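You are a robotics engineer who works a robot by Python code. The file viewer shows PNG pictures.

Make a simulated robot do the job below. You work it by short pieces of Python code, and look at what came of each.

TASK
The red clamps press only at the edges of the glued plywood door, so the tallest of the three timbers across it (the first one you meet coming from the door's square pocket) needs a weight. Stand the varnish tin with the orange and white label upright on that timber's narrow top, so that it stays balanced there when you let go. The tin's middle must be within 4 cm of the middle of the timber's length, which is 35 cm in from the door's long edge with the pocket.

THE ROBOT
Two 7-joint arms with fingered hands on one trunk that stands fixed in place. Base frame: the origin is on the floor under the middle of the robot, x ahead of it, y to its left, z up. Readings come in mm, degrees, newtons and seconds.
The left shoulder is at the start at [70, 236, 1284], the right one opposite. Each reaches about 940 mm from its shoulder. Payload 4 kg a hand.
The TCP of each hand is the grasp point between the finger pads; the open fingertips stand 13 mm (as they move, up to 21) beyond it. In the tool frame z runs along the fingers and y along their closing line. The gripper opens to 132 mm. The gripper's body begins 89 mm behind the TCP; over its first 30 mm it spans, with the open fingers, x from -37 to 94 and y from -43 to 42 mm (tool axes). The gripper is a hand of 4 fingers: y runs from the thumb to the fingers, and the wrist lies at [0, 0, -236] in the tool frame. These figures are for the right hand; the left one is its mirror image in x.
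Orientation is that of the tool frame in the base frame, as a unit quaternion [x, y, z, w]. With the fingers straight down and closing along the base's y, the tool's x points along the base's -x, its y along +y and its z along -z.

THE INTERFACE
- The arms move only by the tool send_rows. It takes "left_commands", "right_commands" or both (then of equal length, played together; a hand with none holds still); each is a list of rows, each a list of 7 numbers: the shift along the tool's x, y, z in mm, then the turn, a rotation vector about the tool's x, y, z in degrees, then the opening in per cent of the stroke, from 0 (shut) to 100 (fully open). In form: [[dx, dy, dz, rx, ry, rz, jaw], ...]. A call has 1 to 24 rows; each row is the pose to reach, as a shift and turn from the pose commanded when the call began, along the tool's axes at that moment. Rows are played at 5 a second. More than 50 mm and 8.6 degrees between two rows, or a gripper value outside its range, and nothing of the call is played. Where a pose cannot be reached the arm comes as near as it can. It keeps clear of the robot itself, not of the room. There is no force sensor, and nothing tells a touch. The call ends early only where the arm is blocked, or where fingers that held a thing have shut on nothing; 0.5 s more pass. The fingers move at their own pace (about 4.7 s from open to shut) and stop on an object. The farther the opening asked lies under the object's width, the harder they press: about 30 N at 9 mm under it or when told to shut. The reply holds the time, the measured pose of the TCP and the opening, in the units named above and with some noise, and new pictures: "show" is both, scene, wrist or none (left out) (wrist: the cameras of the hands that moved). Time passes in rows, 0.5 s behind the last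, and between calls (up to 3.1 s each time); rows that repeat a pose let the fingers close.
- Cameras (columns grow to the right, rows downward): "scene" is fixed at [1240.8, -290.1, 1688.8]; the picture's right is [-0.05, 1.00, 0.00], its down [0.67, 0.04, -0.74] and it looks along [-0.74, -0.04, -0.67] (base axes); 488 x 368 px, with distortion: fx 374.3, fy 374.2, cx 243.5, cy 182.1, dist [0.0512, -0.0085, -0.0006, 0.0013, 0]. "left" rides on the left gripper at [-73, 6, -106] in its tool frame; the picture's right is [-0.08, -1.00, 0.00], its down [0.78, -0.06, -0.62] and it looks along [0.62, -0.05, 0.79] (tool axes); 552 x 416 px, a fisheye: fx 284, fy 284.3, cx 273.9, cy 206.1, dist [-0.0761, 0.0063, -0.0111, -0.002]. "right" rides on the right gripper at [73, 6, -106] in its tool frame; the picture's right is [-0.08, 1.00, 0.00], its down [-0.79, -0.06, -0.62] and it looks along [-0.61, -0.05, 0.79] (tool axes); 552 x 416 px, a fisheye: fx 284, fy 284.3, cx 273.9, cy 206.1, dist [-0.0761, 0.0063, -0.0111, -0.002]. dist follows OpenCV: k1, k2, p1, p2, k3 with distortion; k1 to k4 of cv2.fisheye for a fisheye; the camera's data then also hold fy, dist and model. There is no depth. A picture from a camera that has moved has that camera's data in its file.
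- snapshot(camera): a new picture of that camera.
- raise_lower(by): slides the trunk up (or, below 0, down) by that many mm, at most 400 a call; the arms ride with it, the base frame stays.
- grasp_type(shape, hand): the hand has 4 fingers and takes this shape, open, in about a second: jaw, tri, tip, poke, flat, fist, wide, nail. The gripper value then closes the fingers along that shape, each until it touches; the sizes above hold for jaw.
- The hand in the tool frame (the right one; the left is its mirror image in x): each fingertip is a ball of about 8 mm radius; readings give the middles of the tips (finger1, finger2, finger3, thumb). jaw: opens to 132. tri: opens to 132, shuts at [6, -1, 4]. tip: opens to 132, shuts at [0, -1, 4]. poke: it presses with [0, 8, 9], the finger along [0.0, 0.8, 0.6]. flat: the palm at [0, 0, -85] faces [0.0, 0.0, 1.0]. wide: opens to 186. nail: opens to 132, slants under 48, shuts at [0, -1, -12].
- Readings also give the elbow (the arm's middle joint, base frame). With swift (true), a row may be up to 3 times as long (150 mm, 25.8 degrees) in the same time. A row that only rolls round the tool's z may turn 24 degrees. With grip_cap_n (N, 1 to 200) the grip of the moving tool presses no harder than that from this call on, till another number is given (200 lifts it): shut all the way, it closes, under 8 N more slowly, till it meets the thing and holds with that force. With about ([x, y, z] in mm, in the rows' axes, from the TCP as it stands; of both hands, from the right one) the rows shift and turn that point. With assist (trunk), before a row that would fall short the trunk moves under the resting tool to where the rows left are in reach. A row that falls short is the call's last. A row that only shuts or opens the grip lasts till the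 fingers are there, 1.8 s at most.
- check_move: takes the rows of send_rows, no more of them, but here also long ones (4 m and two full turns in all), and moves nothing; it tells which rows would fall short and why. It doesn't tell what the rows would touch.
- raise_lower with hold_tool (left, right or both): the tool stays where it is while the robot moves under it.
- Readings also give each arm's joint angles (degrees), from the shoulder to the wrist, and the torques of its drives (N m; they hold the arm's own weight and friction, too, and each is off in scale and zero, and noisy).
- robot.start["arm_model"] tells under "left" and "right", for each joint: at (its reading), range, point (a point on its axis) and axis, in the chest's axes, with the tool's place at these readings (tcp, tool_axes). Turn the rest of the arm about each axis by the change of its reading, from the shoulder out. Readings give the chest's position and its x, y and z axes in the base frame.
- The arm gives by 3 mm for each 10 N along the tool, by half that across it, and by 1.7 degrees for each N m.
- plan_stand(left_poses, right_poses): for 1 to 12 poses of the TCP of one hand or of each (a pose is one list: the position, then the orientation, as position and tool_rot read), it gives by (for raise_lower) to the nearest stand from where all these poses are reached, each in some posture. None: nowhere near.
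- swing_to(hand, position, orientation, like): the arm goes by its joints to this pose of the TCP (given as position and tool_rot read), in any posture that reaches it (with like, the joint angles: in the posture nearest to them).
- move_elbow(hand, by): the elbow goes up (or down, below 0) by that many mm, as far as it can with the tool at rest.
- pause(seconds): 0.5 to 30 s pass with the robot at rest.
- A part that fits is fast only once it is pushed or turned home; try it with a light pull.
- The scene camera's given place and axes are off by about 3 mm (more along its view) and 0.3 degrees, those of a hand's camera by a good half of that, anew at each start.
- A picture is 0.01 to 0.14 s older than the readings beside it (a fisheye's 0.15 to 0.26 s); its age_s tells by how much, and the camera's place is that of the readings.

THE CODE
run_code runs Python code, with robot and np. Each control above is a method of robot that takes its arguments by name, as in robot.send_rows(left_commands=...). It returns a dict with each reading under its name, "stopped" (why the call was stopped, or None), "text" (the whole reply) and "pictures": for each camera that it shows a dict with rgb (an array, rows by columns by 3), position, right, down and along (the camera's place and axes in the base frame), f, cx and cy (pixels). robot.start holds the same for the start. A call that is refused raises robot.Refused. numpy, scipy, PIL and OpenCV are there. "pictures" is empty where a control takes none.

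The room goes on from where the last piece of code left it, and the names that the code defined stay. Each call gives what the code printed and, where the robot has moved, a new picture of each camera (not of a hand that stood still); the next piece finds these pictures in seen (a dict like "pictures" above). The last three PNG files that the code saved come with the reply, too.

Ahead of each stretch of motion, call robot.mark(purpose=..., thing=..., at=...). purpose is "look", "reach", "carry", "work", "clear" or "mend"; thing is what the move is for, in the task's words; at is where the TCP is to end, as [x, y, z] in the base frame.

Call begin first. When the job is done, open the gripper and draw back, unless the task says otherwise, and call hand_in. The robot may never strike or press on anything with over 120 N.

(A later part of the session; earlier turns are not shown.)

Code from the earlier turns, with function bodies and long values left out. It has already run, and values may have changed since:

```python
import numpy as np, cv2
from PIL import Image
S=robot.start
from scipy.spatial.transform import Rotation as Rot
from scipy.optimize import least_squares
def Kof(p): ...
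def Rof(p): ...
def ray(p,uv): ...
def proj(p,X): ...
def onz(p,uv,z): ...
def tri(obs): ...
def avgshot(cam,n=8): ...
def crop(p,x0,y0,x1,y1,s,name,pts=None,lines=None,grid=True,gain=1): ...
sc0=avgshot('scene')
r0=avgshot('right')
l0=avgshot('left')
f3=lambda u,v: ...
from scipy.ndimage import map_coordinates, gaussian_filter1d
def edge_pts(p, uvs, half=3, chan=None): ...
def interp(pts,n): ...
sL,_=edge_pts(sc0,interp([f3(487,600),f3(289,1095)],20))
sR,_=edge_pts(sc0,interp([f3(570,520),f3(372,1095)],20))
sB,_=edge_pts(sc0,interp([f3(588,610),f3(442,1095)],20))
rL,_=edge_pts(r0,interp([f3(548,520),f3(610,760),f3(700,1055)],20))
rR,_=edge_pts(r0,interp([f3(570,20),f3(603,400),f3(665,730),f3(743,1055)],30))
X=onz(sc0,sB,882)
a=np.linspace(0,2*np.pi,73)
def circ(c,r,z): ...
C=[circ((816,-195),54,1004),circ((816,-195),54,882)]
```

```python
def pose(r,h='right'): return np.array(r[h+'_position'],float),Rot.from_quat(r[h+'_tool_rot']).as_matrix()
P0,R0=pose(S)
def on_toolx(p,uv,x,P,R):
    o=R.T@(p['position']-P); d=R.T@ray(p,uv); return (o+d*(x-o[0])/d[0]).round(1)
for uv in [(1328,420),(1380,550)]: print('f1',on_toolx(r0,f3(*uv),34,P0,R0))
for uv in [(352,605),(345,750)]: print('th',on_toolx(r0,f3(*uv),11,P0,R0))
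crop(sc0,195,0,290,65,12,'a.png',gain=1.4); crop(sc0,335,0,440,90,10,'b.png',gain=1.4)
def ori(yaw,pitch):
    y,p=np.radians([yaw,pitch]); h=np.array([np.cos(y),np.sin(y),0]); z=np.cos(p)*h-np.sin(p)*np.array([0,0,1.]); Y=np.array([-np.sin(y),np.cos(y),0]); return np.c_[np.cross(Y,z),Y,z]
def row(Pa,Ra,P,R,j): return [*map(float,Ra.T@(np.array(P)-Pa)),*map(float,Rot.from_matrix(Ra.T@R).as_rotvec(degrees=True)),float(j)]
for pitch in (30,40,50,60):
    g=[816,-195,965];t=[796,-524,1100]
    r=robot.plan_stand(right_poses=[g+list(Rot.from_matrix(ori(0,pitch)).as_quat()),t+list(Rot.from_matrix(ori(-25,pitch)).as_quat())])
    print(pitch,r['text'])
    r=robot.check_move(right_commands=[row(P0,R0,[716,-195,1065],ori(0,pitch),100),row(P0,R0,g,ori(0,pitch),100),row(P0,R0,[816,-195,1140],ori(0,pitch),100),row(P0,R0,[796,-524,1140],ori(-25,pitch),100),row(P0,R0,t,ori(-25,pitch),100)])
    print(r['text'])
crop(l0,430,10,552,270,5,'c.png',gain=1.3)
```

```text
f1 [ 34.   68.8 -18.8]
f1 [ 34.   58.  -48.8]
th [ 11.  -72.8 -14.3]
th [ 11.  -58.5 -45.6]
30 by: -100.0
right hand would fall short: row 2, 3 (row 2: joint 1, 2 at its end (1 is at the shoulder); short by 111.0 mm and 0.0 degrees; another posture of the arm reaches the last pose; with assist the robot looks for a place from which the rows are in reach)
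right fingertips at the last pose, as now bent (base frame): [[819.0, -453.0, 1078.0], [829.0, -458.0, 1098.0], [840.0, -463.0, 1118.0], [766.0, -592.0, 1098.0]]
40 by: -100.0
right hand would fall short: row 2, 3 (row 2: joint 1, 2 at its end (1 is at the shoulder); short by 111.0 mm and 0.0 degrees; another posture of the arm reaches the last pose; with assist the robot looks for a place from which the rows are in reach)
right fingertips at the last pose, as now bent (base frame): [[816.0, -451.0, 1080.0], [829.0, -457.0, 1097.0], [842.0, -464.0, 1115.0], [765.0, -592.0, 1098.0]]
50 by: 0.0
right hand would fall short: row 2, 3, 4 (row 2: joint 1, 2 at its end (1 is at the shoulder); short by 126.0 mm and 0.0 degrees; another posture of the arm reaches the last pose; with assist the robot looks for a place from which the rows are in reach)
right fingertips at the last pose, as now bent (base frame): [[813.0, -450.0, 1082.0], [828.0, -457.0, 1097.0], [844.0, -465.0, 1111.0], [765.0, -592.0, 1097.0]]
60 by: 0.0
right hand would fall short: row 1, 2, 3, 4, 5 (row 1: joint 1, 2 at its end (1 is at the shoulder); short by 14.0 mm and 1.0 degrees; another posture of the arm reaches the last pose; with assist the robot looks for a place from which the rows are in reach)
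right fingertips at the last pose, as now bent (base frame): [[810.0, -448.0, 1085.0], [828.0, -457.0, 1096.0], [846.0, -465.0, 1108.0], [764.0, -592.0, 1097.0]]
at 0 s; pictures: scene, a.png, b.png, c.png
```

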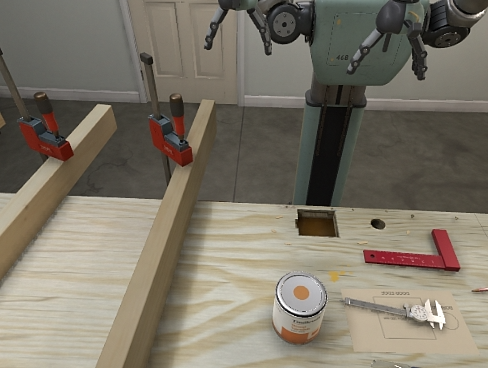

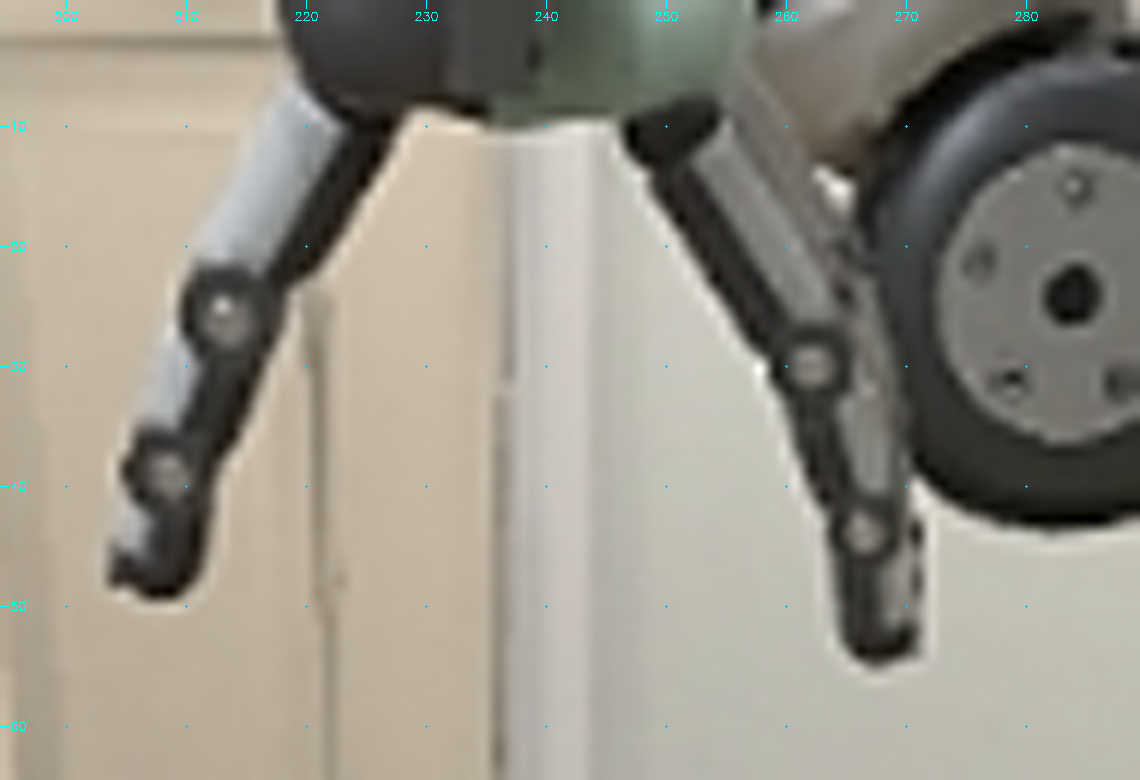

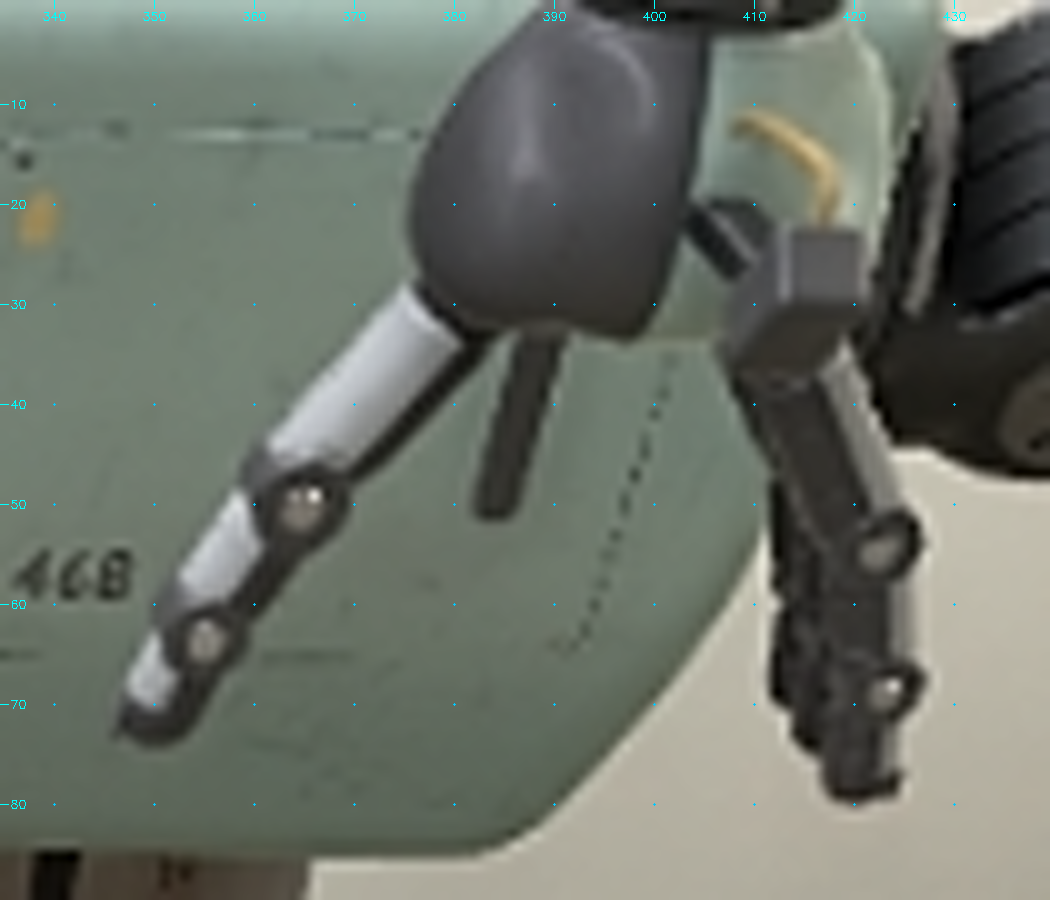

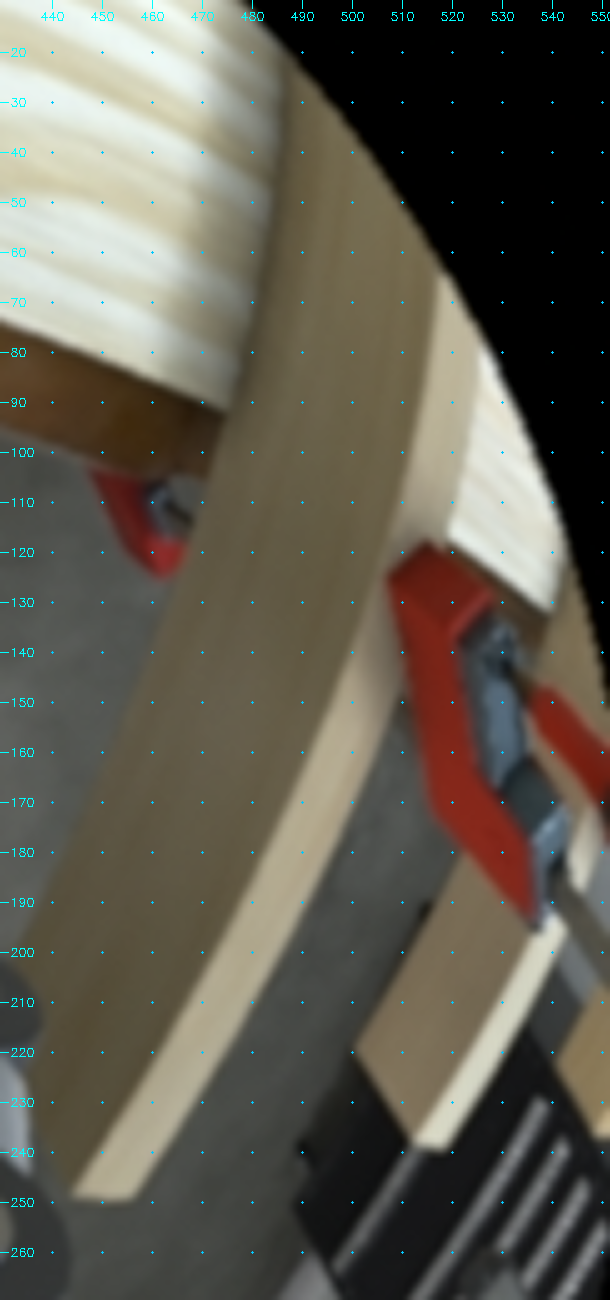

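```python
M=S['arm_model']['right']; at=np.array(M['at']); rng=np.array(M['range']); PT=np.array(M['point']); AX=np.array(M['axis']); AX/=np.linalg.norm(AX,axis=1)[:,None]
CH=np.array(S['chest position']); CA=np.array(S['chest axes']).T
def fk(q,dz=0):
    R=np.eye(3);t=np.zeros(3);pts=[]
    for i in range(7):
        pts.append(R@PT[i]+t)
        Ri=cv2.Rodrigues(AX[i]*np.radians(q[i]-at[i]))[0]
        t=R@(PT[i]-Ri@PT[i])+t; R=R@Ri
    pts.append(R@np.array(M['tcp'])+t)
    pts=np.array(pts)@CA.T+CH+[0,0,dz]
    return pts,CA@R@np.array(M['tool_axes']).T
print(fk(at)[0].round())
def ik(P,R,q0,dz=0,w=0.02):
    def f(q):
        p,r=fk(q,dz); return np.r_[p[-1]-P,5*Rot.from_matrix(R.T@r).as_rotvec(degrees=True),w*(q-q0)]
    s=least_squares(f,np.clip(q0,rng[:,0]+1.1,rng[:,1]-1.1),bounds=(rng[:,0]+1,rng[:,1]-1),max_nfev=60)
    return s.x,np.linalg.norm(s.fun[:6])
FL=np.diag([-1.,-1,1])
rs=np.random.RandomState(0)
for nm,R in (('camdown35',ori(0,35)),('camup20',ori(0,20)@FL)):
    print(nm)
    for i in range(14):
        q,e=ik(np.array([816,-195,955.]),R,at if i==0 else rs.uniform(rng[:,0],rng[:,1]))
        if e<2: print(i,q.round(),fk(q)[0][[3,4,5]].round().tolist())
```

```text
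[[  70. -163. 1283.]
 [  70. -236. 1283.]
 [  51. -294. 1368.]
 [  34. -421. 1577.]
 [ 287. -297. 1590.]
 [ 327. -354. 1554.]
 [ 327. -354. 1499.]
 [ 328. -354. 1318.]]
camdown35
1 [ 44.  26. -41.  78. -18. -51. -29.] [[311.0, -368.0, 1069.0], [565.0, -248.0, 1095.0], [622.0, -195.0, 1091.0]]
2 [  94.   28. -123.   77.  -22.  -32.   43.] [[388.0, -378.0, 1286.0], [584.0, -226.0, 1152.0], [622.0, -195.0, 1091.0]]
5 [ 31.  -2.  -5.  78.   7. -54. -92.] [[275.0, -221.0, 1002.0], [548.0, -193.0, 1065.0], [622.0, -195.0, 1091.0]]
6 [ 39.  21. -32.  78. -14. -53. -42.] [[299.0, -343.0, 1044.0], [559.0, -241.0, 1083.0], [622.0, -195.0, 1091.0]]
7 [ 32.   6. -13.  78.  -0. -55. -75.] [[279.0, -264.0, 1006.0], [550.0, -211.0, 1066.0], [622.0, -195.0, 1091.0]]
8 [ 35.  15. -24.  78.  -9. -54. -56.] [[290.0, -313.0, 1024.0], [555.0, -231.0, 1074.0], [622.0, -195.0, 1091.0]]
9 [ 60.  34. -68.  77. -24. -45.  -2.] [[341.0, -404.0, 1142.0], [576.0, -250.0, 1121.0], [622.0, -195.0, 1091.0]]
10 [ 31.  -3.  -4.  78.   7. -54. -93.] [[275.0, -216.0, 1002.0], [548.0, -192.0, 1065.0], [622.0, -195.0, 1091.0]]
12 [ 71.  35. -86.  77. -25. -40.  13.] [[358.0, -409.0, 1189.0], [580.0, -245.0, 1134.0], [622.0, -195.0, 1091.0]]
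13 [ 34.  11. -20.  78.  -5. -54. -63.] [[285.0, -295.0, 1015.0], [552.0, -224.0, 1070.0], [622.0, -195.0, 1091.0]]
camup20
0 [ 24.   1.  -8.  80.   7. -34.  93.] [[241.0, -235.0, 979.0], [518.0, -197.0, 1016.0], [594.0, -195.0, 1036.0]]
1 [  75.   35. -107.   80.    7.  -44. -171.] [[357.0, -413.0, 1196.0], [544.0, -249.0, 1063.0], [594.0, -195.0, 1036.0]]
3 [ 31.  19. -32.  80.  10. -37. 120.] [[263.0, -331.0, 1009.0], [521.0, -219.0, 1019.0], [594.0, -195.0, 1036.0]]
5 [  94.   25. -138.   80.    2.  -46. -139.] [[393.0, -366.0, 1280.0], [555.0, -238.0, 1089.0], [594.0, -195.0, 1036.0]]
6 [  75.   35. -107.   80.    7.  -44. -171.] [[357.0, -413.0, 1196.0], [544.0, -249.0, 1063.0], [594.0, -195.0, 1036.0]]
11 [ 27. -22.  20.  80.   1. -33.  60.] [[244.0, -116.0, 1006.0], [519.0, -174.0, 1024.0], [594.0, -195.0, 1036.0]]
12 [ 30.  18. -31.  80.   9. -37. 119.] [[261.0, -326.0, 1006.0], [521.0, -218.0, 1018.0], [594.0, -195.0, 1036.0]]
13 [ 27. -22.  20.  80.   1. -33.  60.] [[244.0, -116.0, 1006.0], [519.0, -174.0, 1024.0], [594.0, -195.0, 1036.0]]
at 0 s; pictures: none, as the robot has not moved
```

```python
def segd(a,b,c,d):
    s=np.linspace(0,1,25)[:,None]; A=np.array(a)+s*(np.array(b)-a); B=np.array(c)+s*(np.array(d)-c)
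    return np.linalg.norm(A[:,None]-B[None],axis=2).min()
OB={'bar':([354,-580,900],[354,-580,1300]),'handle':([432,-497,1015],[432,-497,1235]),'lhand':([410,-60,1290],[410,-14,1560]),'tin':([816,-195,882],[816,-195,1004]),'timber':([76,-480,1000],[1300,-556,1000])}
def clear(q,dz=0):
    p,_=fk(q,dz); return {k:int(min(segd(p[i],p[j],*np.array(v,float)) for i,j in((1,3),(3,4),(4,5),(5,7)))) for k,v in OB.items()}
G=np.array([816,-195,960.])
for yaw in (-10,-20):
  Rg=ori(yaw,25); pre=G-125*Rg[:,2]
  for seed in ([60,34,-68,90,-24,-45,-2],[94,28,-123,90,-22,-32,43],[115,20,-145,90,-22,-32,63]):
    q,e=ik(pre,Rg,np.array(seed,float)); print('yaw',yaw,q.round(),round(e,2),'elbow',fk(q)[0][3].round())
    dev=0;mins={}
    for s in np.linspace(0,1,21):
        qq=at+s*(q-at); p,_=fk(qq); dev=max(dev,segd(p[-1],p[-1],P0,pre))
        for k,v in clear(qq).items(): mins[k]=min(mins.get(k,999),v)
    print('  dev',round(dev),mins,[fk(at+s*(q-at))[0][-1].round().tolist() for s in (.25,.5,.75,.9)])
    qg,e=ik(G,Rg,q); print('  grasp',qg.round(),round(e,2),fk(qg)[0][3].round(),clear(qg))
    ql,e=ik(G+[0,0,170],Rg,qg)
    qt,e=ik(np.array([796,-524,1093.]),ori(-42,25),ql); print('  place',qt.round(),round(e,2),fk(qt)[0][3].round(),clear(qt))
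lR,_=edge_pts(l0,interp([(517,72),(509,115),(500,145),(476,195),(446,246)],25),half=2.5)
lR=lR[(lR[:,1]<112)|(lR[:,1]>145)]
for z in (1010,1015,1020):
    X=onz(l0,lR,z); print(z,np.polyfit(X[:,0]-400,X[:,1],1),X[[0,-1],0]); X=onz(r0,rR,z); print('   r',np.polyfit(X[:,0]-400,X[:,1],1)); X=onz(sc0,sR,z); print('   s',np.polyfit(X[:,0]-400,X[:,1],1))
```

```text
yaw -10 [ 62.  43. -81. 108.  -9. -74.   6.] 0.01 elbow [ 317. -448. 1158.]
  dev 225 {'bar': 68, 'handle': 20, 'lhand': 210, 'tin': 107, 'timber': 114} [[453.0, -473.0, 1232.0], [591.0, -473.0, 1123.0], [693.0, -353.0, 1041.0], [713.0, -247.0, 1018.0]]
  grasp [ 65.  32. -85.  79.  -4. -56.   3.] 0.01 [ 352. -395. 1154.] {'bar': 184, 'handle': 129, 'lhand': 291, 'tin': 1, 'timber': 184}
  place [ 65.  50. -59.  75. -28. -65.  11.] 0.0 [ 299. -483. 1195.] {'bar': 107, 'handle': 44, 'lhand': 370, 'tin': 307, 'timber': 93}
yaw -10 [  89.   36. -108.  105.  -45.  -68.   59.] 0.02 elbow [ 368. -415. 1269.]
  dev 242 {'bar': 49, 'handle': 1, 'lhand': 175, 'tin': 113, 'timber': 59} [[408.0, -500.0, 1208.0], [528.0, -475.0, 1049.0], [642.0, -323.0, 971.0], [686.0, -227.0, 982.0]]
  grasp [  89.   26. -121.   78.  -21.  -50.   47.] 0.01 [ 394. -361. 1263.] {'bar': 222, 'handle': 143, 'lhand': 247, 'tin': 1, 'timber': 291}
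  place [ 100.   46. -113.   72.  -46.  -47.   57.] 0.0 [ 331. -465. 1316.] {'bar': 118, 'handle': 85, 'lhand': 356, 'tin': 307, 'timber': 93}
yaw -10 [ 108.   21. -134.  105.  -50.  -57.   90.] 0.02 elbow [ 393. -337. 1366.]
  dev 218 {'bar': 44, 'handle': 13, 'lhand': 141, 'tin': 113, 'timber': 81} [[395.0, -487.0, 1177.0], [514.0, -394.0, 999.0], [609.0, -228.0, 930.0], [662.0, -183.0, 955.0]]
  grasp [ 101.   13. -144.   77.  -26.  -43.   75.] 0.01 [ 411. -297. 1321.] {'bar': 289, 'handle': 218, 'lhand': 200, 'tin': 1, 'timber': 332}
  place [ 114.   34. -145.   72.  -45.  -34.   80.] 0.0 [ 352. -416. 1380.] {'bar': 182, 'handle': 143, 'lhand': 334, 'tin': 307, 'timber': 93}
yaw -20 [ 61.  33. -78. 101. -14. -86.  12.] 0.01 elbow [ 343. -400. 1141.]
  dev 256 {'bar': 58, 'handle': 19, 'lhand': 198, 'tin': 96, 'timber': 96} [[464.0, -484.0, 1231.0], [609.0, -490.0, 1111.0], [711.0, -356.0, 1023.0], [725.0, -237.0, 1007.0]]
  grasp [ 66.  27. -86.  74.  -7. -66.  10.] 0.01 [ 367. -365. 1154.] {'bar': 215, 'handle': 147, 'lhand': 272, 'tin': 1, 'timber': 204}
  place [ 61.  49. -53.  76. -23. -66.   3.] 0.0 [ 296. -480. 1180.] {'bar': 110, 'handle': 47, 'lhand': 371, 'tin': 307, 'timber': 93}
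yaw -20 [  94.   17. -113.   93.  -79.  -62.  102.] 0.04 elbow [ 410. -311. 1292.]
  dev 268 {'bar': 32, 'handle': 2, 'lhand': 125, 'tin': 113, 'timber': 41} [[386.0, -505.0, 1183.0], [484.0, -452.0, 987.0], [594.0, -300.0, 910.0], [666.0, -216.0, 948.0]]
  grasp [  94.   12. -131.   70.  -42.  -47.   79.] 0.01 [ 415. -283. 1288.] {'bar': 302, 'handle': 220, 'lhand': 186, 'tin': 1, 'timber': 332}
  place [ 111.   38. -136.   72.  -46.  -38.   73.] 0.0 [ 346. -434. 1362.] {'bar': 159, 'handle': 125, 'lhand': 342, 'tin': 307, 'timber': 93}
yaw -20 [ 108.    4. -137.   95.  -69.  -46.  117.] 0.02 elbow [ 408. -241. 1370.]
  dev 224 {'bar': 39, 'handle': 17, 'lhand': 87, 'tin': 113, 'timber': 85} [[386.0, -477.0, 1160.0], [485.0, -351.0, 963.0], [565.0, -198.0, 888.0], [644.0, -170.0, 928.0]]
  grasp [  99.    3. -146.   70.  -43.  -39.   95.] 0.01 [ 417. -239. 1315.] {'bar': 341, 'handle': 269, 'lhand': 153, 'tin': 1, 'timber': 332}
  place [ 114.   34. -146.   72.  -44.  -33.   80.] 0.0 [ 353. -414. 1382.] {'bar': 185, 'handle': 145, 'lhand': 333, 'tin': 307, 'timber': 93}
1010 [-6.62310174e-02 -4.80887194e+02] [552.83798134  83.09738255]
   r [-5.71928848e-02 -4.79394885e+02]
   s [-6.27368419e-02 -4.78650041e+02]
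1015 [-6.62310174e-02 -4.74839137e+02] [551.96050752  88.1644873 ]
   r [-5.71928848e-02 -4.77922743e+02]
   s [-6.27368419e-02 -4.76872645e+02]
1020 [-6.62310174e-02 -4.68791079e+02] [551.0830337   93.23159205]
   r [-5.71928848e-02 -4.76450600e+02]
   s [-6.27368419e-02 -4.75095250e+02]
at 0 s; pictures: none, as the robot has not moved
```

```python
HP=np.array([[23,76,5],[-23,76,5],[0,-77,5],[0,58,-48],[0,-58,-48],[80,6,-106],[0,0,-110],[0,0,-170],[0,0,-236]],float); HR=np.array([10,10,10,25,12,25,48,45,50.])
def body(q,dz=0):
    p,R=fk(q,dz); s=np.linspace(0,1,6)[:,None]
    return np.r_[p[7]+HP@R.T,p[1]+s*(p[3]-p[1]),p[3]+s*(p[4]-p[3]),p[3]+s*(p[5]-p[3])],np.r_[HR,[60]*6,[50]*6,[45]*6],p,R
def psd(X,a,b):
    a=np.array(a,float);b=np.array(b,float);t=np.clip((X-a)@(b-a)/((b-a)@(b-a)),0,1); return np.linalg.norm(X-a-t[:,None]*(b-a),axis=1)
OB2={'bar':([354,-580,900],[354,-580,1290],22),'handle':([432,-497,1015],[432,-497,1222],20),'lthumb':([410,-89,1294],[410,-44,1390],12),'lhand':([410,-14,1410],[410,-14,1560],55),'lfore':([342,-20,1580],[267,251,1572],55),'tin':([816,-195,882],[816,-195,985],60),'timber':([76,-480,995],[1300,-556,995],30),'torso':([20,0,1150],[20,0,1650],150)}
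def clr(q,dz=0):
    X,r,p,R=body(q,dz); return np.array([(psd(X,a,b)-r-rr).min() for a,b,rr in OB2.values()]),p,R
def swing_eval(q,n=17):
    C=[];Ps=[];Rs=[]
    for s in np.linspace(0,1,n):
        c,p,R=clr(at+s*(q-at));C.append(c);Ps.append(p[7]);Rs.append(R)
    return np.array(C),np.array(Ps),Rs
Rg=ori(-10,25); pre=G-125*Rg[:,2]
ang=lambda A,B:np.degrees(np.linalg.norm(cv2.Rodrigues(A.T@B)[0]))
from scipy.optimize import minimize
def cost(q):
    C,Ps,Rs=swing_eval(q,9)
    L=np.linalg.norm(np.diff(Ps,axis=0),axis=1).sum()+np.linalg.norm(Ps[-1]-pre)*1.1
    A=sum(ang(Rs[i],Rs[i+1]) for i in range(len(Rs)-1))+ang(Rs[-1],Rg)*1.1
    el=fk(q)[0][3]
    return L+3*A+0.05*(np.clip(90-C.min(0),0,None)**2).sum()+0.5*max(0,q[1]-60)**2+0.02*max(0,1350-el[2])**2
print('start',dict(zip(OB2,clr(at)[0].round())),np.linalg.norm(P0-pre),ang(R0,Rg))
sols=[]
for seed in ([110,55,-110,115,-60,0,40],[130,55,-130,120,-70,40,40],[100,60,-60,120,-20,-30,20],[140,50,-100,120,-80,0,35]):
    s=minimize(cost,np.array(seed,float),method='L-BFGS-B',bounds=list(zip(rng[:,0]+5,rng[:,1]-5)),options={'maxiter':60,'eps':1e-3})
    q=s.x;C,Ps,Rs=swing_eval(q);sols.append(q)
    print(round(s.fun),q.round(),dict(zip(OB2,C.min(0).round().tolist())),'elbow',fk(q)[0][3].round());print('   ',Ps[::4].round().tolist(),[round(ang(R,Rg)) for R in Rs[::4]],Rs[-1].round(2).T.tolist())
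```

```text
start {'bar': np.float64(121.0), 'handle': np.float64(123.0), 'lthumb': np.float64(177.0), 'lhand': np.float64(205.0), 'lfore': np.float64(178.0), 'tin': np.float64(505.0), 'timber': np.float64(284.0), 'torso': np.float64(31.0)} 513.8854396081487 65.6812949459922
1341 [ 135.   64. -102.  139.  -79.   16.   86.] {'bar': 67.0, 'handle': 68.0, 'lthumb': 80.0, 'lhand': 156.0, 'lfore': 178.0, 'tin': 335.0, 'timber': 113.0, 'torso': 31.0} elbow [ 202. -534. 1406.]
    [[328.0, -354.0, 1318.0], [310.0, -429.0, 1254.0], [358.0, -374.0, 1179.0], [408.0, -270.0, 1159.0], [435.0, -229.0, 1165.0]] [66, 60, 65, 63, 47] [[-0.93, 0.17, -0.34], [0.1, 0.97, 0.21], [0.36, 0.16, -0.92]]
1341 [ 135.   64. -102.  139.  -79.   16.   86.] {'bar': 67.0, 'handle': 68.0, 'lthumb': 80.0, 'lhand': 156.0, 'lfore': 178.0, 'tin': 335.0, 'timber': 113.0, 'torso': 31.0} elbow [ 202. -534. 1406.]
    [[328.0, -354.0, 1318.0], [310.0, -429.0, 1254.0], [358.0, -374.0, 1179.0], [408.0, -270.0, 1159.0], [435.0, -229.0, 1165.0]] [66, 60, 65, 63, 47] [[-0.93, 0.17, -0.34], [0.1, 0.97, 0.21], [0.36, 0.16, -0.92]]
1512 [ 58.  76.   4. 132. -79.  35.  59.] {'bar': 103.0, 'handle': 81.0, 'lthumb': 88.0, 'lhand': 86.0, 'lfore': 175.0, 'tin': 420.0, 'timber': 185.0, 'torso': 31.0} elbow [ 158. -573. 1265.]
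    [[328.0, -354.0, 1318.0], [337.0, -365.0, 1304.0], [362.0, -344.0, 1295.0], [390.0, -294.0, 1305.0], [405.0, -218.0, 1339.0]] [66, 57, 53, 54, 60] [[-0.79, 0.04, -0.61], [-0.42, 0.69, 0.59], [0.44, 0.72, -0.53]]
1341 [ 135.   64. -102.  139.  -79.   16.   86.] {'bar': 67.0, 'handle': 68.0, 'lthumb': 80.0, 'lhand': 156.0, 'lfore': 178.0, 'tin': 335.0, 'timber': 113.0, 'torso': 31.0} elbow [ 202. -534. 1406.]
    [[328.0, -354.0, 1318.0], [310.0, -429.0, 1254.0], [358.0, -374.0, 1179.0], [408.0, -270.0, 1159.0], [435.0, -229.0, 1165.0]] [66, 60, 65, 63, 47] [[-0.93, 0.17, -0.34], [0.1, 0.97, 0.21], [0.36, 0.16, -0.92]]
at 0 s; pictures: none, as the robot has not moved
```

```python
from scipy.spatial.transform import Slerp
def bez(C,n):
    C=np.array(C,float); t=np.linspace(0,1,400)
    from math import comb
    k=len(C)-1; B=sum(comb(k,i)*((1-t)**(k-i)*t**i)[:,None]*C[i] for i in range(k+1))
    L=np.r_[0,np.cumsum(np.linalg.norm(np.diff(B,axis=0),axis=1))]; L/=L[-1]
    u=np.linspace(0,1,n+1)[1:]; s=0.35*u+0.65*(3*u**2-2*u**3)
    return np.stack([np.interp(s,L,B[:,i]) for i in range(3)],1),s
def path(C,Ra,Rb,n):
    Pp,s=bez(C,n); return Pp,Slerp([0,1],Rot.from_matrix([Ra,Rb]))(np.clip(s,0,1)).as_matrix()
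def dls(q,P,R,dz=0):
    q=q.copy()
    for it in range(25):
        p,r=fk(q,dz); e=np.r_[P-p[7],300*cv2.Rodrigues(R@r.T)[0].ravel()]
        if np.linalg.norm(e)<.3: break
        J=np.zeros((6,7))
        for i in range(7):
            d=q.copy(); d[i]+=.01; p2,r2=fk(d,dz); J[:,i]=np.r_[p2[7]-p[7],300*Rot.from_matrix(r2@r.T).as_rotvec()]/.01
        free=np.ones(7,bool)
        for k in range(3):
            Jf=J*free; dq=Jf.T@np.linalg.solve(Jf@Jf.T+.05*np.eye(6),e)
            bad=((q<=rng[:,0]+.01)&(dq<0))|((q>=rng[:,1]-.01)&(dq>0))
            if not bad.any(): break
            free&=~bad
        dq*=min(1,5/max(1e-9,np.abs(dq).max())); q=np.clip(q+dq,rng[:,0],rng[:,1])
    return q,np.linalg.norm(e)
for mid in ([520,-265,1165],[400,-300,1100],[340,-300,1080],[330,-250,1080],[300,-300,1050]):
    Pp,Rr=path([P0,mid,pre],R0,Rg,18)
    rows=[row(P0,R0,p,r,100) for p,r in zip(Pp,Rr)]+[row(P0,R0,G,Rg,100),row(P0,R0,G+[0,0,170],Rg,100),row(P0,R0,[796,-524,1130],ori(-42,25),100),row(P0,R0,[796,-524,1090],ori(-42,25),100)]
    print(mid,robot.check_move(right_commands=rows)['text'].split('\n')[0])
    q=at.copy()
    for i,(p,r) in enumerate(zip(Pp,Rr)):
        q,e=dls(q,p,r)
        if i%4==1: print('   ',p.round(),q.round(),round(e),fk(q)[0][3].round(),clr(q)[0].round())
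```

```text
[520, -265, 1165] right hand would fall short: row 15, 16, 17, 18, 19, 20, 21 (row 15: joint 1, 2 at its end (1 is at the shoulder); short by 11.0 mm and 1.0 degrees; another posture of the arm reaches the last pose; with assist the robot looks for a place from which the rows are in reach)
    [ 354. -344. 1299.] [ 11. 142.  21. 121. -78.  57.  45.] 0 [  47. -441. 1565.] [127. 101. 160. 202. 176. 471. 269.  31.]
    [ 438. -304. 1231.] [ -1. 136.  28. 130. -62.  32.  69.] 0 [ 100. -466. 1543.] [183.  86. 120. 178. 165. 360. 222.  31.]
    [ 546. -252. 1143.] [-24. 145.  32. 132. -49.  -7.  87.] 0 [ 216. -421. 1540.] [227. 170.  87. 114. 172. 224. 191.  31.]
    [ 645. -204. 1062.] [-63. 147.  53. 119. -61. -45.  89.] 0 [ 349. -404. 1406.] [129. 142.  28. 104. 246. 111. 202.  31.]
    [ 704. -175. 1013.] [-66. 147.  41. 113. -30. -55.  69.] 48 [ 356. -408. 1385.] [115. 117.  98. 182. 294.  70. 200.  31.]
[400, -300, 1100] right hand would fall short: row 15, 16, 17, 18, 19, 20, 21 (row 15: joint 1, 2 at its end (1 is at the shoulder); short by 20.0 mm and 2.0 degrees; another posture of the arm reaches the last pose; with assist the robot looks for a place from which the rows are in reach)
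    [ 342. -347. 1287.] [ 13. 140.  20. 124. -78.  56.  47.] 0 [  38. -452. 1555.] [125. 101. 166. 211. 183. 475. 257.  31.]
    [ 401. -312. 1190.] [  4. 130.  24. 140. -63.  27.  73.] 0 [  83. -492. 1519.] [164.  83. 138. 197. 194. 371. 181.  31.]
    [ 510. -259. 1096.] [-28. 143.  29. 140. -49. -17.  90.] 0 [ 228. -432. 1524.] [206. 147.  95. 132. 204. 232. 157.  31.]
    [ 629. -207. 1038.] [-65. 147.  51. 121. -61. -49.  91.] 0 [ 354. -404. 1394.] [122. 130.  34. 119. 262. 113. 194.  31.]
    [ 704. -175. 1013.] [-66. 147.  41. 113. -30. -55.  69.] 48 [ 356. -408. 1385.] [115. 117.  98. 182. 294.  70. 200.  31.]
[340, -300, 1080] right hand would fall short: row 6, 7, 8, 9, 10, 11, 12, 15, 16, 17, 18, 19, 20, 21 (row 6: joint 4 at its end (1 is at the shoulder); short by 20.0 mm and 2.0 degrees; another posture of the arm reaches the last pose; with assist the robot looks for a place from which the rows are in reach)
    [ 334. -347. 1284.] [ 14. 139.  20. 126. -78.  56.  47.] 0 [  32. -456. 1552.] [126. 105. 168. 215. 186. 480. 254.  31.]
    [ 378. -310. 1176.] [-14. 115.  52. 144. -84.  25.  74.] 3 [ 130. -541. 1441.] [162.  92. 145. 201. 203. 383. 170.  31.]
    [ 493. -254. 1081.] [-60. 125.  70. 142. -82. -23.  91.] 0 [ 270. -502. 1386.] [ 68. 137.  98. 134. 211. 243. 153.  31.]
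    [ 623. -204. 1031.] [-66. 147.  51. 122. -61. -50.  92.] 2 [ 356. -404. 1389.] [120. 126.  34. 122. 265. 117. 194.  31.]
    [ 704. -175. 1013.] [-66. 147.  41. 113. -30. -55.  69.] 48 [ 356. -408. 1385.] [115. 117.  98. 182. 294.  70. 200.  31.]
[330, -250, 1080] right hand would fall short: row 6, 7, 8, 9, 10, 11, 12, 13, 14, 15, 16, 17, 18, 19, 20, 21 (row 6: joint 4 at its end (1 is at the shoulder); short by 32.0 mm and 4.0 degrees; another posture of the arm reaches the last pose; with assist the robot looks for a place from which the rows are in reach)
    [ 333. -341. 1286.] [ 14. 139.  21. 126. -78.  56.  48.] 0 [  32. -454. 1553.] [131. 110. 162. 211. 182. 481. 257.  31.]
    [ 371. -289. 1180.] [-19. 117.  59. 144. -84.  27.  78.] 10 [ 145. -532. 1452.] [181. 111. 126. 183. 186. 387. 186.  31.]
    [ 485. -233. 1083.] [-59. 131.  70. 144. -84. -22.  99.] 0 [ 290. -480. 1401.] [ 81. 149.  81. 115. 194. 252. 173.  31.]
    [ 619. -194. 1032.] [-66. 147.  52. 123. -62. -50.  93.] 8 [ 356. -404. 1390.] [120. 126.  30. 118. 261. 124. 200.  31.]
    [ 704. -175. 1013.] [-66. 147.  41. 113. -30. -55.  69.] 48 [ 356. -408. 1385.] [115. 117.  98. 182. 294.  70. 200.  31.]
[300, -300, 1050] right hand would fall short: row 5, 6, 7, 8, 9, 10, 11, 12, 13, 14, 15, 16, 17, 18, 19, 20, 21 (row 5: joint 4 at its end (1 is at the shoulder); short by 11.0 mm and 1.0 degrees; another posture of the arm reaches the last pose; with assist the robot looks for a place from which the rows are in reach)
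    [ 329. -347. 1283.] [ 15. 139.  20. 127. -78.  56.  47.] 0 [  28. -458. 1549.] [126. 108. 170. 218. 188. 484. 252.  31.]
    [ 359. -310. 1164.] [-12. 114.  49. 144. -84.  26.  73.] 20 [ 124. -544. 1437.] [157.  92. 153. 208. 209. 388. 162.  31.]
    [ 478. -253. 1066.] [-64. 125.  72. 144. -84. -25.  94.] 5 [ 277. -502. 1372.] [ 55. 129. 103. 138. 220. 248. 148.  31.]
    [ 617. -203. 1024.] [-66. 147.  50. 123. -60. -51.  93.] 4 [ 356. -405. 1389.] [119. 125.  38. 128. 269. 120. 192.  31.]
    [ 704. -175. 1013.] [-66. 147.  41. 113. -30. -55.  69.] 48 [ 356. -408. 1385.] [115. 117.  98. 182. 294.  70. 200.  31.]
at 0 s; pictures: scene
```

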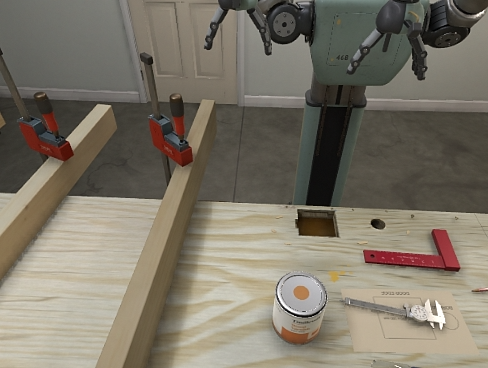

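```python
def chain(q,gy,py,pitch=25,verbose=False):
    Rg=ori(gy,pitch);Rp=ori(py,pitch);pre=G-125*Rg[:,2];p,R=fk(q)
    segs=[path([p[7],pre-80*Rg[:,2],pre],R,Rg,12),path([pre,G],Rg,Rg,5),path([G,G+[0,0,200],[816,-250,1150],[796,-524,1125]],Rg,Rp,14),path([[796,-524,1125],[796,-524,1092]],Rp,Rp,2),path([[796,-524,1092],np.array([796,-524,1092])-130*Rp[:,2]+[0,0,40]],Rp,Rp,5)]
    for nm,(Pp,Rr) in zip(('appr','in','carry','down','back'),segs):
        C=[];E=0
        for p,r in zip(Pp,Rr):
            q,e=dls(q,p,r);C.append(clr(q)[0]);E=max(E,e)
        print('   ',nm,q.round(),round(E),fk(q)[0][3].round(),np.min(C,0).round()[[0,1,2,3,6]])
for gy,py in ((-8,-36),(0,-28),(0,-42)):
    print(gy,py); chain(sols[0],gy,py)
Ls=[np.linspace(np.array(v[0],float),np.array(v[1],float),20) for k,v in OB2.items() if k in('bar','handle')]
crop(sc0,120,40,230,200,6,'a.png',lines=[proj(sc0,L) for L in Ls]); crop(r0,10,80,220,250,5,'b.png',lines=[proj(r0,L) for L in Ls],gain=1.3)
```

```text
-8 -36
    appr [ 103.   30. -126.  107.  -42.  -61.   72.] 0 [ 380. -387. 1334.] [ 81.  84.  29.  97. 208.]
    in [  97.   20. -136.   78.  -21.  -46.   61.] 0 [ 404. -333. 1302.] [124.  89. 101. 185. 216.]
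    carry [ 113.   46. -130.   77.  -41.  -38.   59.] 0 [ 316. -469. 1365.] [ 57.  39. 113. 157.  72.]
    down [ 110.   45. -131.   76.  -38.  -40.   60.] 0 [ 322. -467. 1351.] [ 50.  23. 267. 293.  47.]
    back [ 123.   51. -123.  102.  -70.  -46.   80.] 0 [ 278. -491. 1398.] [ 51.  30. 197. 220.  63.]
0 -28
    appr [ 101.   42. -128.  110.  -13.  -57.   38.] 0 [ 342. -452. 1315.] [ 37.  56.  76. 134. 200.]
    in [  92.   29. -128.   81.   -7.  -42.   37.] 0 [ 385. -385. 1275.] [ 56.  47. 156. 243. 198.]
    carry [ 107.   56. -118.   80.  -32.  -38.   40.] 0 [ 284. -507. 1332.] [ 22.   9. 144. 193.  64.]
    down [ 104.   55. -120.   80.  -28.  -39.   40.] 0 [ 288. -505. 1320.] [ 19. -10. 286. 307.  37.]
    back [ 116.   65. -111.  107.  -59.  -48.   56.] 0 [ 229. -539. 1349.] [ 18.  -2. 232. 273.  51.]
0 -42
    appr [ 101.   42. -128.  110.  -13.  -57.   38.] 0 [ 342. -452. 1315.] [ 37.  56.  76. 134. 200.]
    in [  92.   29. -128.   81.   -7.  -42.   37.] 0 [ 385. -385. 1275.] [ 56.  47. 156. 243. 198.]
    carry [ 101.   47. -109.   72.  -50.  -48.   55.] 0 [ 326. -469. 1323.] [ 37.  25. 134. 181.  79.]
    down [  98.   47. -111.   72.  -46.  -49.   55.] 0 [ 329. -468. 1310.] [ 35.  14. 265. 295.  56.]
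    back [ 112.   47. -109.   95.  -84.  -50.   87.] 0 [ 314. -469. 1371.] [ 31.  18. 184. 201.  72.]
at 0 s; pictures: a.png, b.png
```

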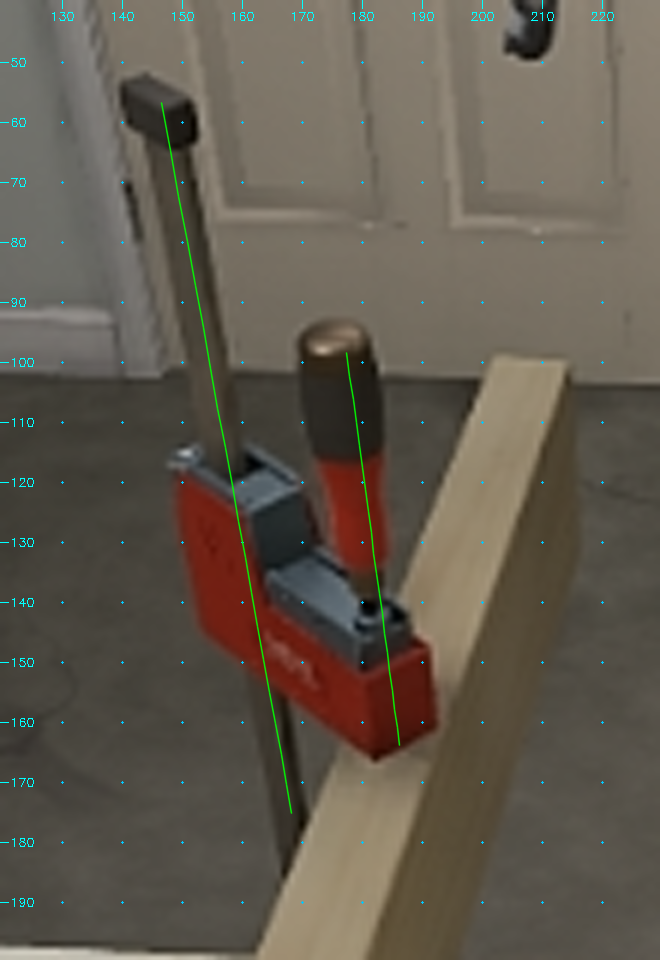

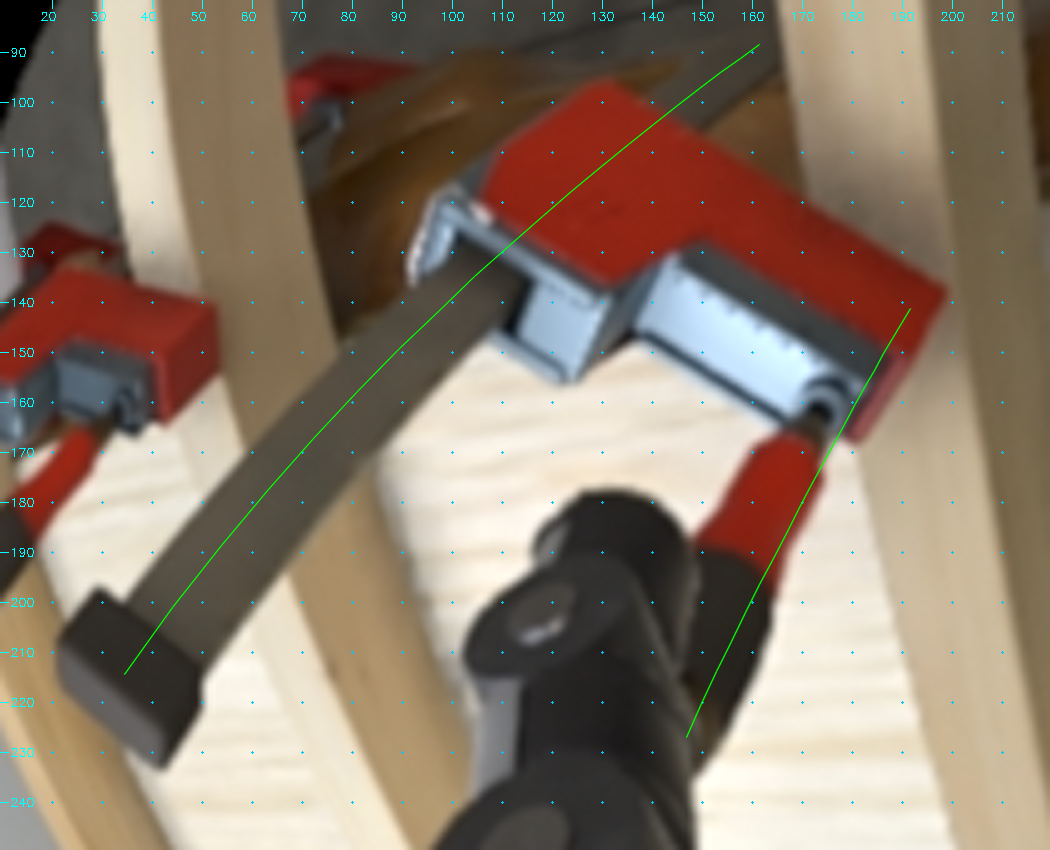

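```python
OB2['handle']=([428,-501,1015],[428,-501,1222],20)
def chain(q,gy,py,pitch=25,DZ=160):
    Rg=ori(gy,pitch);Rp=ori(py,pitch);pre=G-115*Rg[:,2];p,R=fk(q);T=np.array([796,-524,1092.])
    segs=[path([p[7],pre-80*Rg[:,2],pre],R,Rg,12),path([pre,G],Rg,Rg,5),path([G+[0,0,DZ],[796,-524,1125]],Rg,Rp,14),path([[796,-524,1125],T],Rp,Rp,2),path([T,T-130*Rp[:,2]+[0,0,40]],Rp,Rp,5)]
    for nm,(Pp,Rr),dz in zip(('appr','in','carry','down','back'),segs,(0,0,DZ,DZ,DZ)):
        C=[];E=0
        for p,r in zip(Pp,Rr):
            q,e=dls(q,p,r,dz);C.append(clr(q,dz)[0]);E=max(E,e)
        print('   ',nm,q.round(),round(E),fk(q,dz)[0][3].round(),np.min(C,0).round()[[0,1,2,3,6]])
for qs in ([135,64,-102,139,-79,16,86],[140,55,-110,138,-75,20,80],[145,55,-105,136,-80,20,86],[145,50,-108,135,-80,10,86],[150,55,-110,135,-80,20,80]):
    qs=np.array(qs,float);C,Ps,Rs=swing_eval(qs);print(qs,C.min(0).round(),Ps[::4].round().tolist(),[round(ang(R,ori(-4,27))) for R in Rs[::4]])
    chain(qs,-4,-40,27)
```

```text
[ 135.   64. -102.  139.  -79.   16.   86.] [ 67.  68.  79. 156. 178. 336. 114.  31.] [[328.0, -354.0, 1318.0], [310.0, -428.0, 1254.0], [357.0, -374.0, 1180.0], [407.0, -270.0, 1160.0], [434.0, -228.0, 1166.0]] [63, 58, 63, 60, 44]
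    appr [ 102.   36. -125.  107.  -29.  -57.   55.] 0 [ 362. -421. 1325.] [ 63.  66.  61. 115. 206.]
    in [  94.   26. -130.   80.  -16.  -43.   48.] 0 [ 394. -365. 1288.] [ 87.  66. 128. 212. 214.]
    carry [  91.   41. -124.   65.  -31.  -43.   59.] 0 [ 350. -443. 1430.] [114.  91. 143. 176.  80.]
    down [  87.   39. -125.   61.  -28.  -43.   60.] 0 [ 356. -433. 1411.] [108.  75. 268. 261.  56.]
    back [  96.   50. -112.   94.  -62.  -60.   78.] 0 [ 316. -482. 1458.] [108.  81. 201. 228.  72.]
[ 140.   55. -110.  138.  -75.   20.   80.] [ 69.  71.  68. 121. 153. 352. 121.  31.] [[328.0, -354.0, 1318.0], [314.0, -419.0, 1248.0], [366.0, -341.0, 1177.0], [402.0, -225.0, 1158.0], [421.0, -206.0, 1153.0]] [63, 59, 65, 63, 48]
    appr [ 105.   34. -130.  107.  -30.  -56.   60.] 0 [ 367. -409. 1342.] [ 85.  83.  53. 102. 214.]
    in [  97.   24. -134.   80.  -16.  -42.   53.] 0 [ 397. -354. 1300.] [103.  83. 123. 206. 214.]
    carry [  93.   39. -129.   64.  -32.  -41.   64.] 0 [ 355. -436. 1439.] [125.  97. 140. 171.  80.]
    down [  89.   37. -130.   61.  -29.  -41.   64.] 0 [ 361. -426. 1418.] [119.  83. 265. 257.  56.]
    back [ 100.   48. -118.   94.  -62.  -57.   82.] 0 [ 322. -475. 1474.] [120.  89. 201. 223.  72.]
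[ 145.   55. -105.  136.  -80.   20.   86.] [ 72.  76.  42. 121. 136. 357. 137.  31.] [[328.0, -354.0, 1318.0], [314.0, -421.0, 1259.0], [371.0, -351.0, 1200.0], [417.0, -239.0, 1197.0], [443.0, -215.0, 1216.0]] [63, 58, 64, 59, 39]
    appr [ 105.   34. -130.  107.  -30.  -55.   60.] 0 [ 367. -409. 1342.] [ 86.  83.  47.  93. 215.]
    in [  97.   24. -134.   80.  -16.  -42.   53.] 0 [ 397. -354. 1300.] [103.  83. 123. 206. 214.]
    carry [  93.   39. -129.   64.  -32.  -41.   64.] 0 [ 356. -436. 1439.] [126.  98. 140. 171.  80.]
    down [  89.   37. -130.   61.  -29.  -41.   64.] 0 [ 361. -426. 1419.] [119.  83. 264. 257.  56.]
    back [ 100.   48. -119.   94.  -62.  -57.   82.] 0 [ 322. -474. 1474.] [120.  89. 201. 223.  72.]
[ 145.   50. -108.  135.  -80.   10.   86.] [ 65.  63.  49. 104. 117. 329. 127.  31.] [[328.0, -354.0, 1318.0], [322.0, -428.0, 1252.0], [390.0, -353.0, 1189.0], [445.0, -236.0, 1188.0], [480.0, -217.0, 1221.0]] [63, 57, 61, 53, 31]
    appr [ 106.   33. -132.  107.  -30.  -55.   61.] 0 [ 368. -404. 1348.] [ 95.  90.  39.  82. 215.]
    in [  98.   23. -136.   80.  -16.  -41.   54.] 0 [ 399. -350. 1304.] [109.  89. 122. 203. 214.]
    carry [  94.   38. -131.   64.  -32.  -41.   66.] 0 [ 358. -433. 1442.] [130.  99. 139. 169.  80.]
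    down [  90.   36. -132.   60.  -29.  -40.   66.] 0 [ 363. -423. 1421.] [123.  85. 263. 256.  56.]
    back [ 102.   47. -121.   94.  -61.  -56.   83.] 0 [ 324. -471. 1480.] [124.  91. 201. 222.  72.]
[ 150.   55. -110.  135.  -80.   20.   80.] [ 69.  73.  51. 131. 138. 357. 136.  31.] [[328.0, -354.0, 1318.0], [314.0, -424.0, 1260.0], [373.0, -352.0, 1201.0], [420.0, -244.0, 1200.0], [449.0, -233.0, 1225.0]] [63, 57, 63, 57, 38]
    appr [ 107.   32. -133.  107.  -30.  -55.   62.] 0 [ 369. -401. 1351.] [ 97.  93.  48.  95. 213.]
    in [  98.   22. -137.   80.  -16.  -41.   55.] 0 [ 399. -348. 1306.] [113.  92. 121. 201. 214.]
    carry [  94.   38. -132.   64.  -33.  -40.   67.] 0 [ 359. -431. 1444.] [132. 100. 138. 168.  80.]
    down [  90.   36. -133.   60.  -29.  -40.   67.] 0 [ 364. -421. 1423.] [125.  87. 262. 255.  56.]
    back [ 103.   47. -122.   94.  -61.  -56.   84.] 0 [ 326. -470. 1483.] [126.  92. 201. 221.  72.]
at 0 s; pictures: none, as the robot has not moved
```

```python
qs=np.array([140,55,-110,138,-75,20,80.]); p,R=fk(qs)
Rg=ori(-4,27); pre=G-115*Rg[:,2]
robot.mark(purpose='reach',thing='varnish tin with the orange and white label',at=[float(x) for x in p[7].round()])
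r=robot.swing_to(hand='right',position=[float(x) for x in p[7]],orientation=[float(x) for x in Rot.from_matrix(R).as_quat()],like=[float(x) for x in qs])
print(r['text']); last=r; Pc,Rc=p[7].copy(),R.copy()
```

```text
t: 6.0
left_position: [410.4, -13.5, 1298.8]
left_tool_rot: [0.0, 1.0, 0.002, -0.002]
left_gripper_width: 131.6
left_shape: jaw
left_fingertips: [[-23.0, 74.0, 4.8], [0.3, 73.7, 4.8], [23.4, 73.5, 4.6], [-0.4, -75.2, 4.0]]
left_joint angles: [147.0, 7.6, -102.3, 93.7, -83.8, 56.0, -97.1]
left_joint torques: [14.08, 5.13, 4.07, -4.91, 0.04, -0.09, -0.18]
left_elbow: [266.7, 251.2, 1571.8]
right_position: [420.3, -206.3, 1152.1]
right_tool_rot: [-0.036, 0.988, 0.052, 0.138]
right_gripper_width: 132.0
right_shape: jaw
right_fingertips: [[23.1, 73.5, 5.1], [0.4, 74.0, 4.8], [-23.2, 74.9, 4.7], [-0.3, -75.3, 4.4]]
right_joint angles: [139.9, 55.3, -109.1, 138.8, -75.3, 20.2, 80.8]
right_joint torques: [8.38, -5.61, 6.13, -7.05, 0.27, -0.22, 0.01]
right_elbow: [224.8, -503.1, 1445.6]
trunk travel left (down, up): [-763.0, 177.0]
chest position: [3.7, -1.4, 1283.8]
chest axes: [[1.0, 0.0, -0.0026], [0.0, 1.0, 0.0013], [0.0026, -0.0013, 1.0]]
at 6 s; pictures: scene, right
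```

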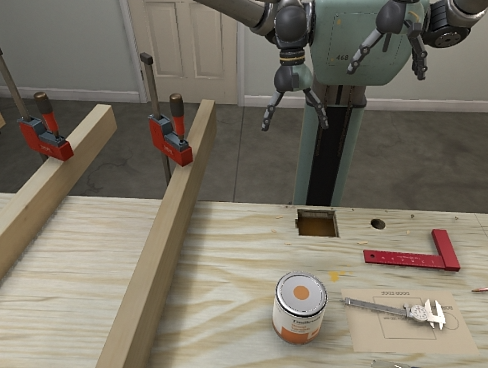

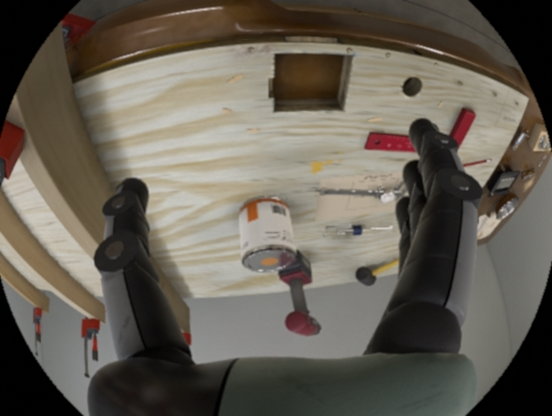

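```python
r1=avgshot('right')
def dotc(p,guess,rad):
    im=np.array(p['rgb'],float); w=np.clip((im[...,0]-im[...,2]-25)/40,0,1)
    yy,xx=np.mgrid[:im.shape[0],:im.shape[1]]; w*=((xx-guess[0])**2+(yy-guess[1])**2<rad**2)
    return np.array([(w*xx).sum(),(w*yy).sum()])/w.sum()
ds=dotc(sc0,(301,292),13); d0=dotc(r0,(353,275),9); d1=dotc(r1,(269,261),9)
print(ds,d0,d1,tri([(sc0,ds),(r0,d0),(r1,d1)]),tri([(sc0,ds),(r1,d1)]),tri([(r0,d0),(r1,d1)]))
C=[circ((816,-195),53,1003),circ((816,-195),53,882)]
crop(r1,220,180,340,345,7,'a.png',lines=[proj(r1,c) for c in C])
crop(r0,310,215,400,355,7,'b.png')
xs=np.linspace(300,1500,40)
def tl(dy,z): return np.c_[xs,-524.5+dy-0.06*(xs-800),np.full(len(xs),z)]
crop(r1,0,20,210,360,4,'c.png',lines=[proj(r1,tl(23.3,1013)),proj(r1,tl(-23.3,1013)),proj(r1,tl(23.3,882))])
```

```text
[300.87909865 292.29336409] [353.07157262 274.7484114 ] [269.20755569 261.09271523] (array([ 816.33688699, -194.32972554, 1004.13986597]), [array([ 0.8, -0.1]), array([-0.3,  0.2]), array([-0.4, -0.3])]) (array([ 816.84367115, -194.77020212, 1004.45304185]), [array([ 0.6, -0. ]), array([-0.6, -0. ])]) (array([ 813.51197459, -193.95233558, 1005.93400866]), [array([0.1, 0.1]), array([-0.1, -0.1])])
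at 6 s; pictures: a.png, b.png, c.png
```

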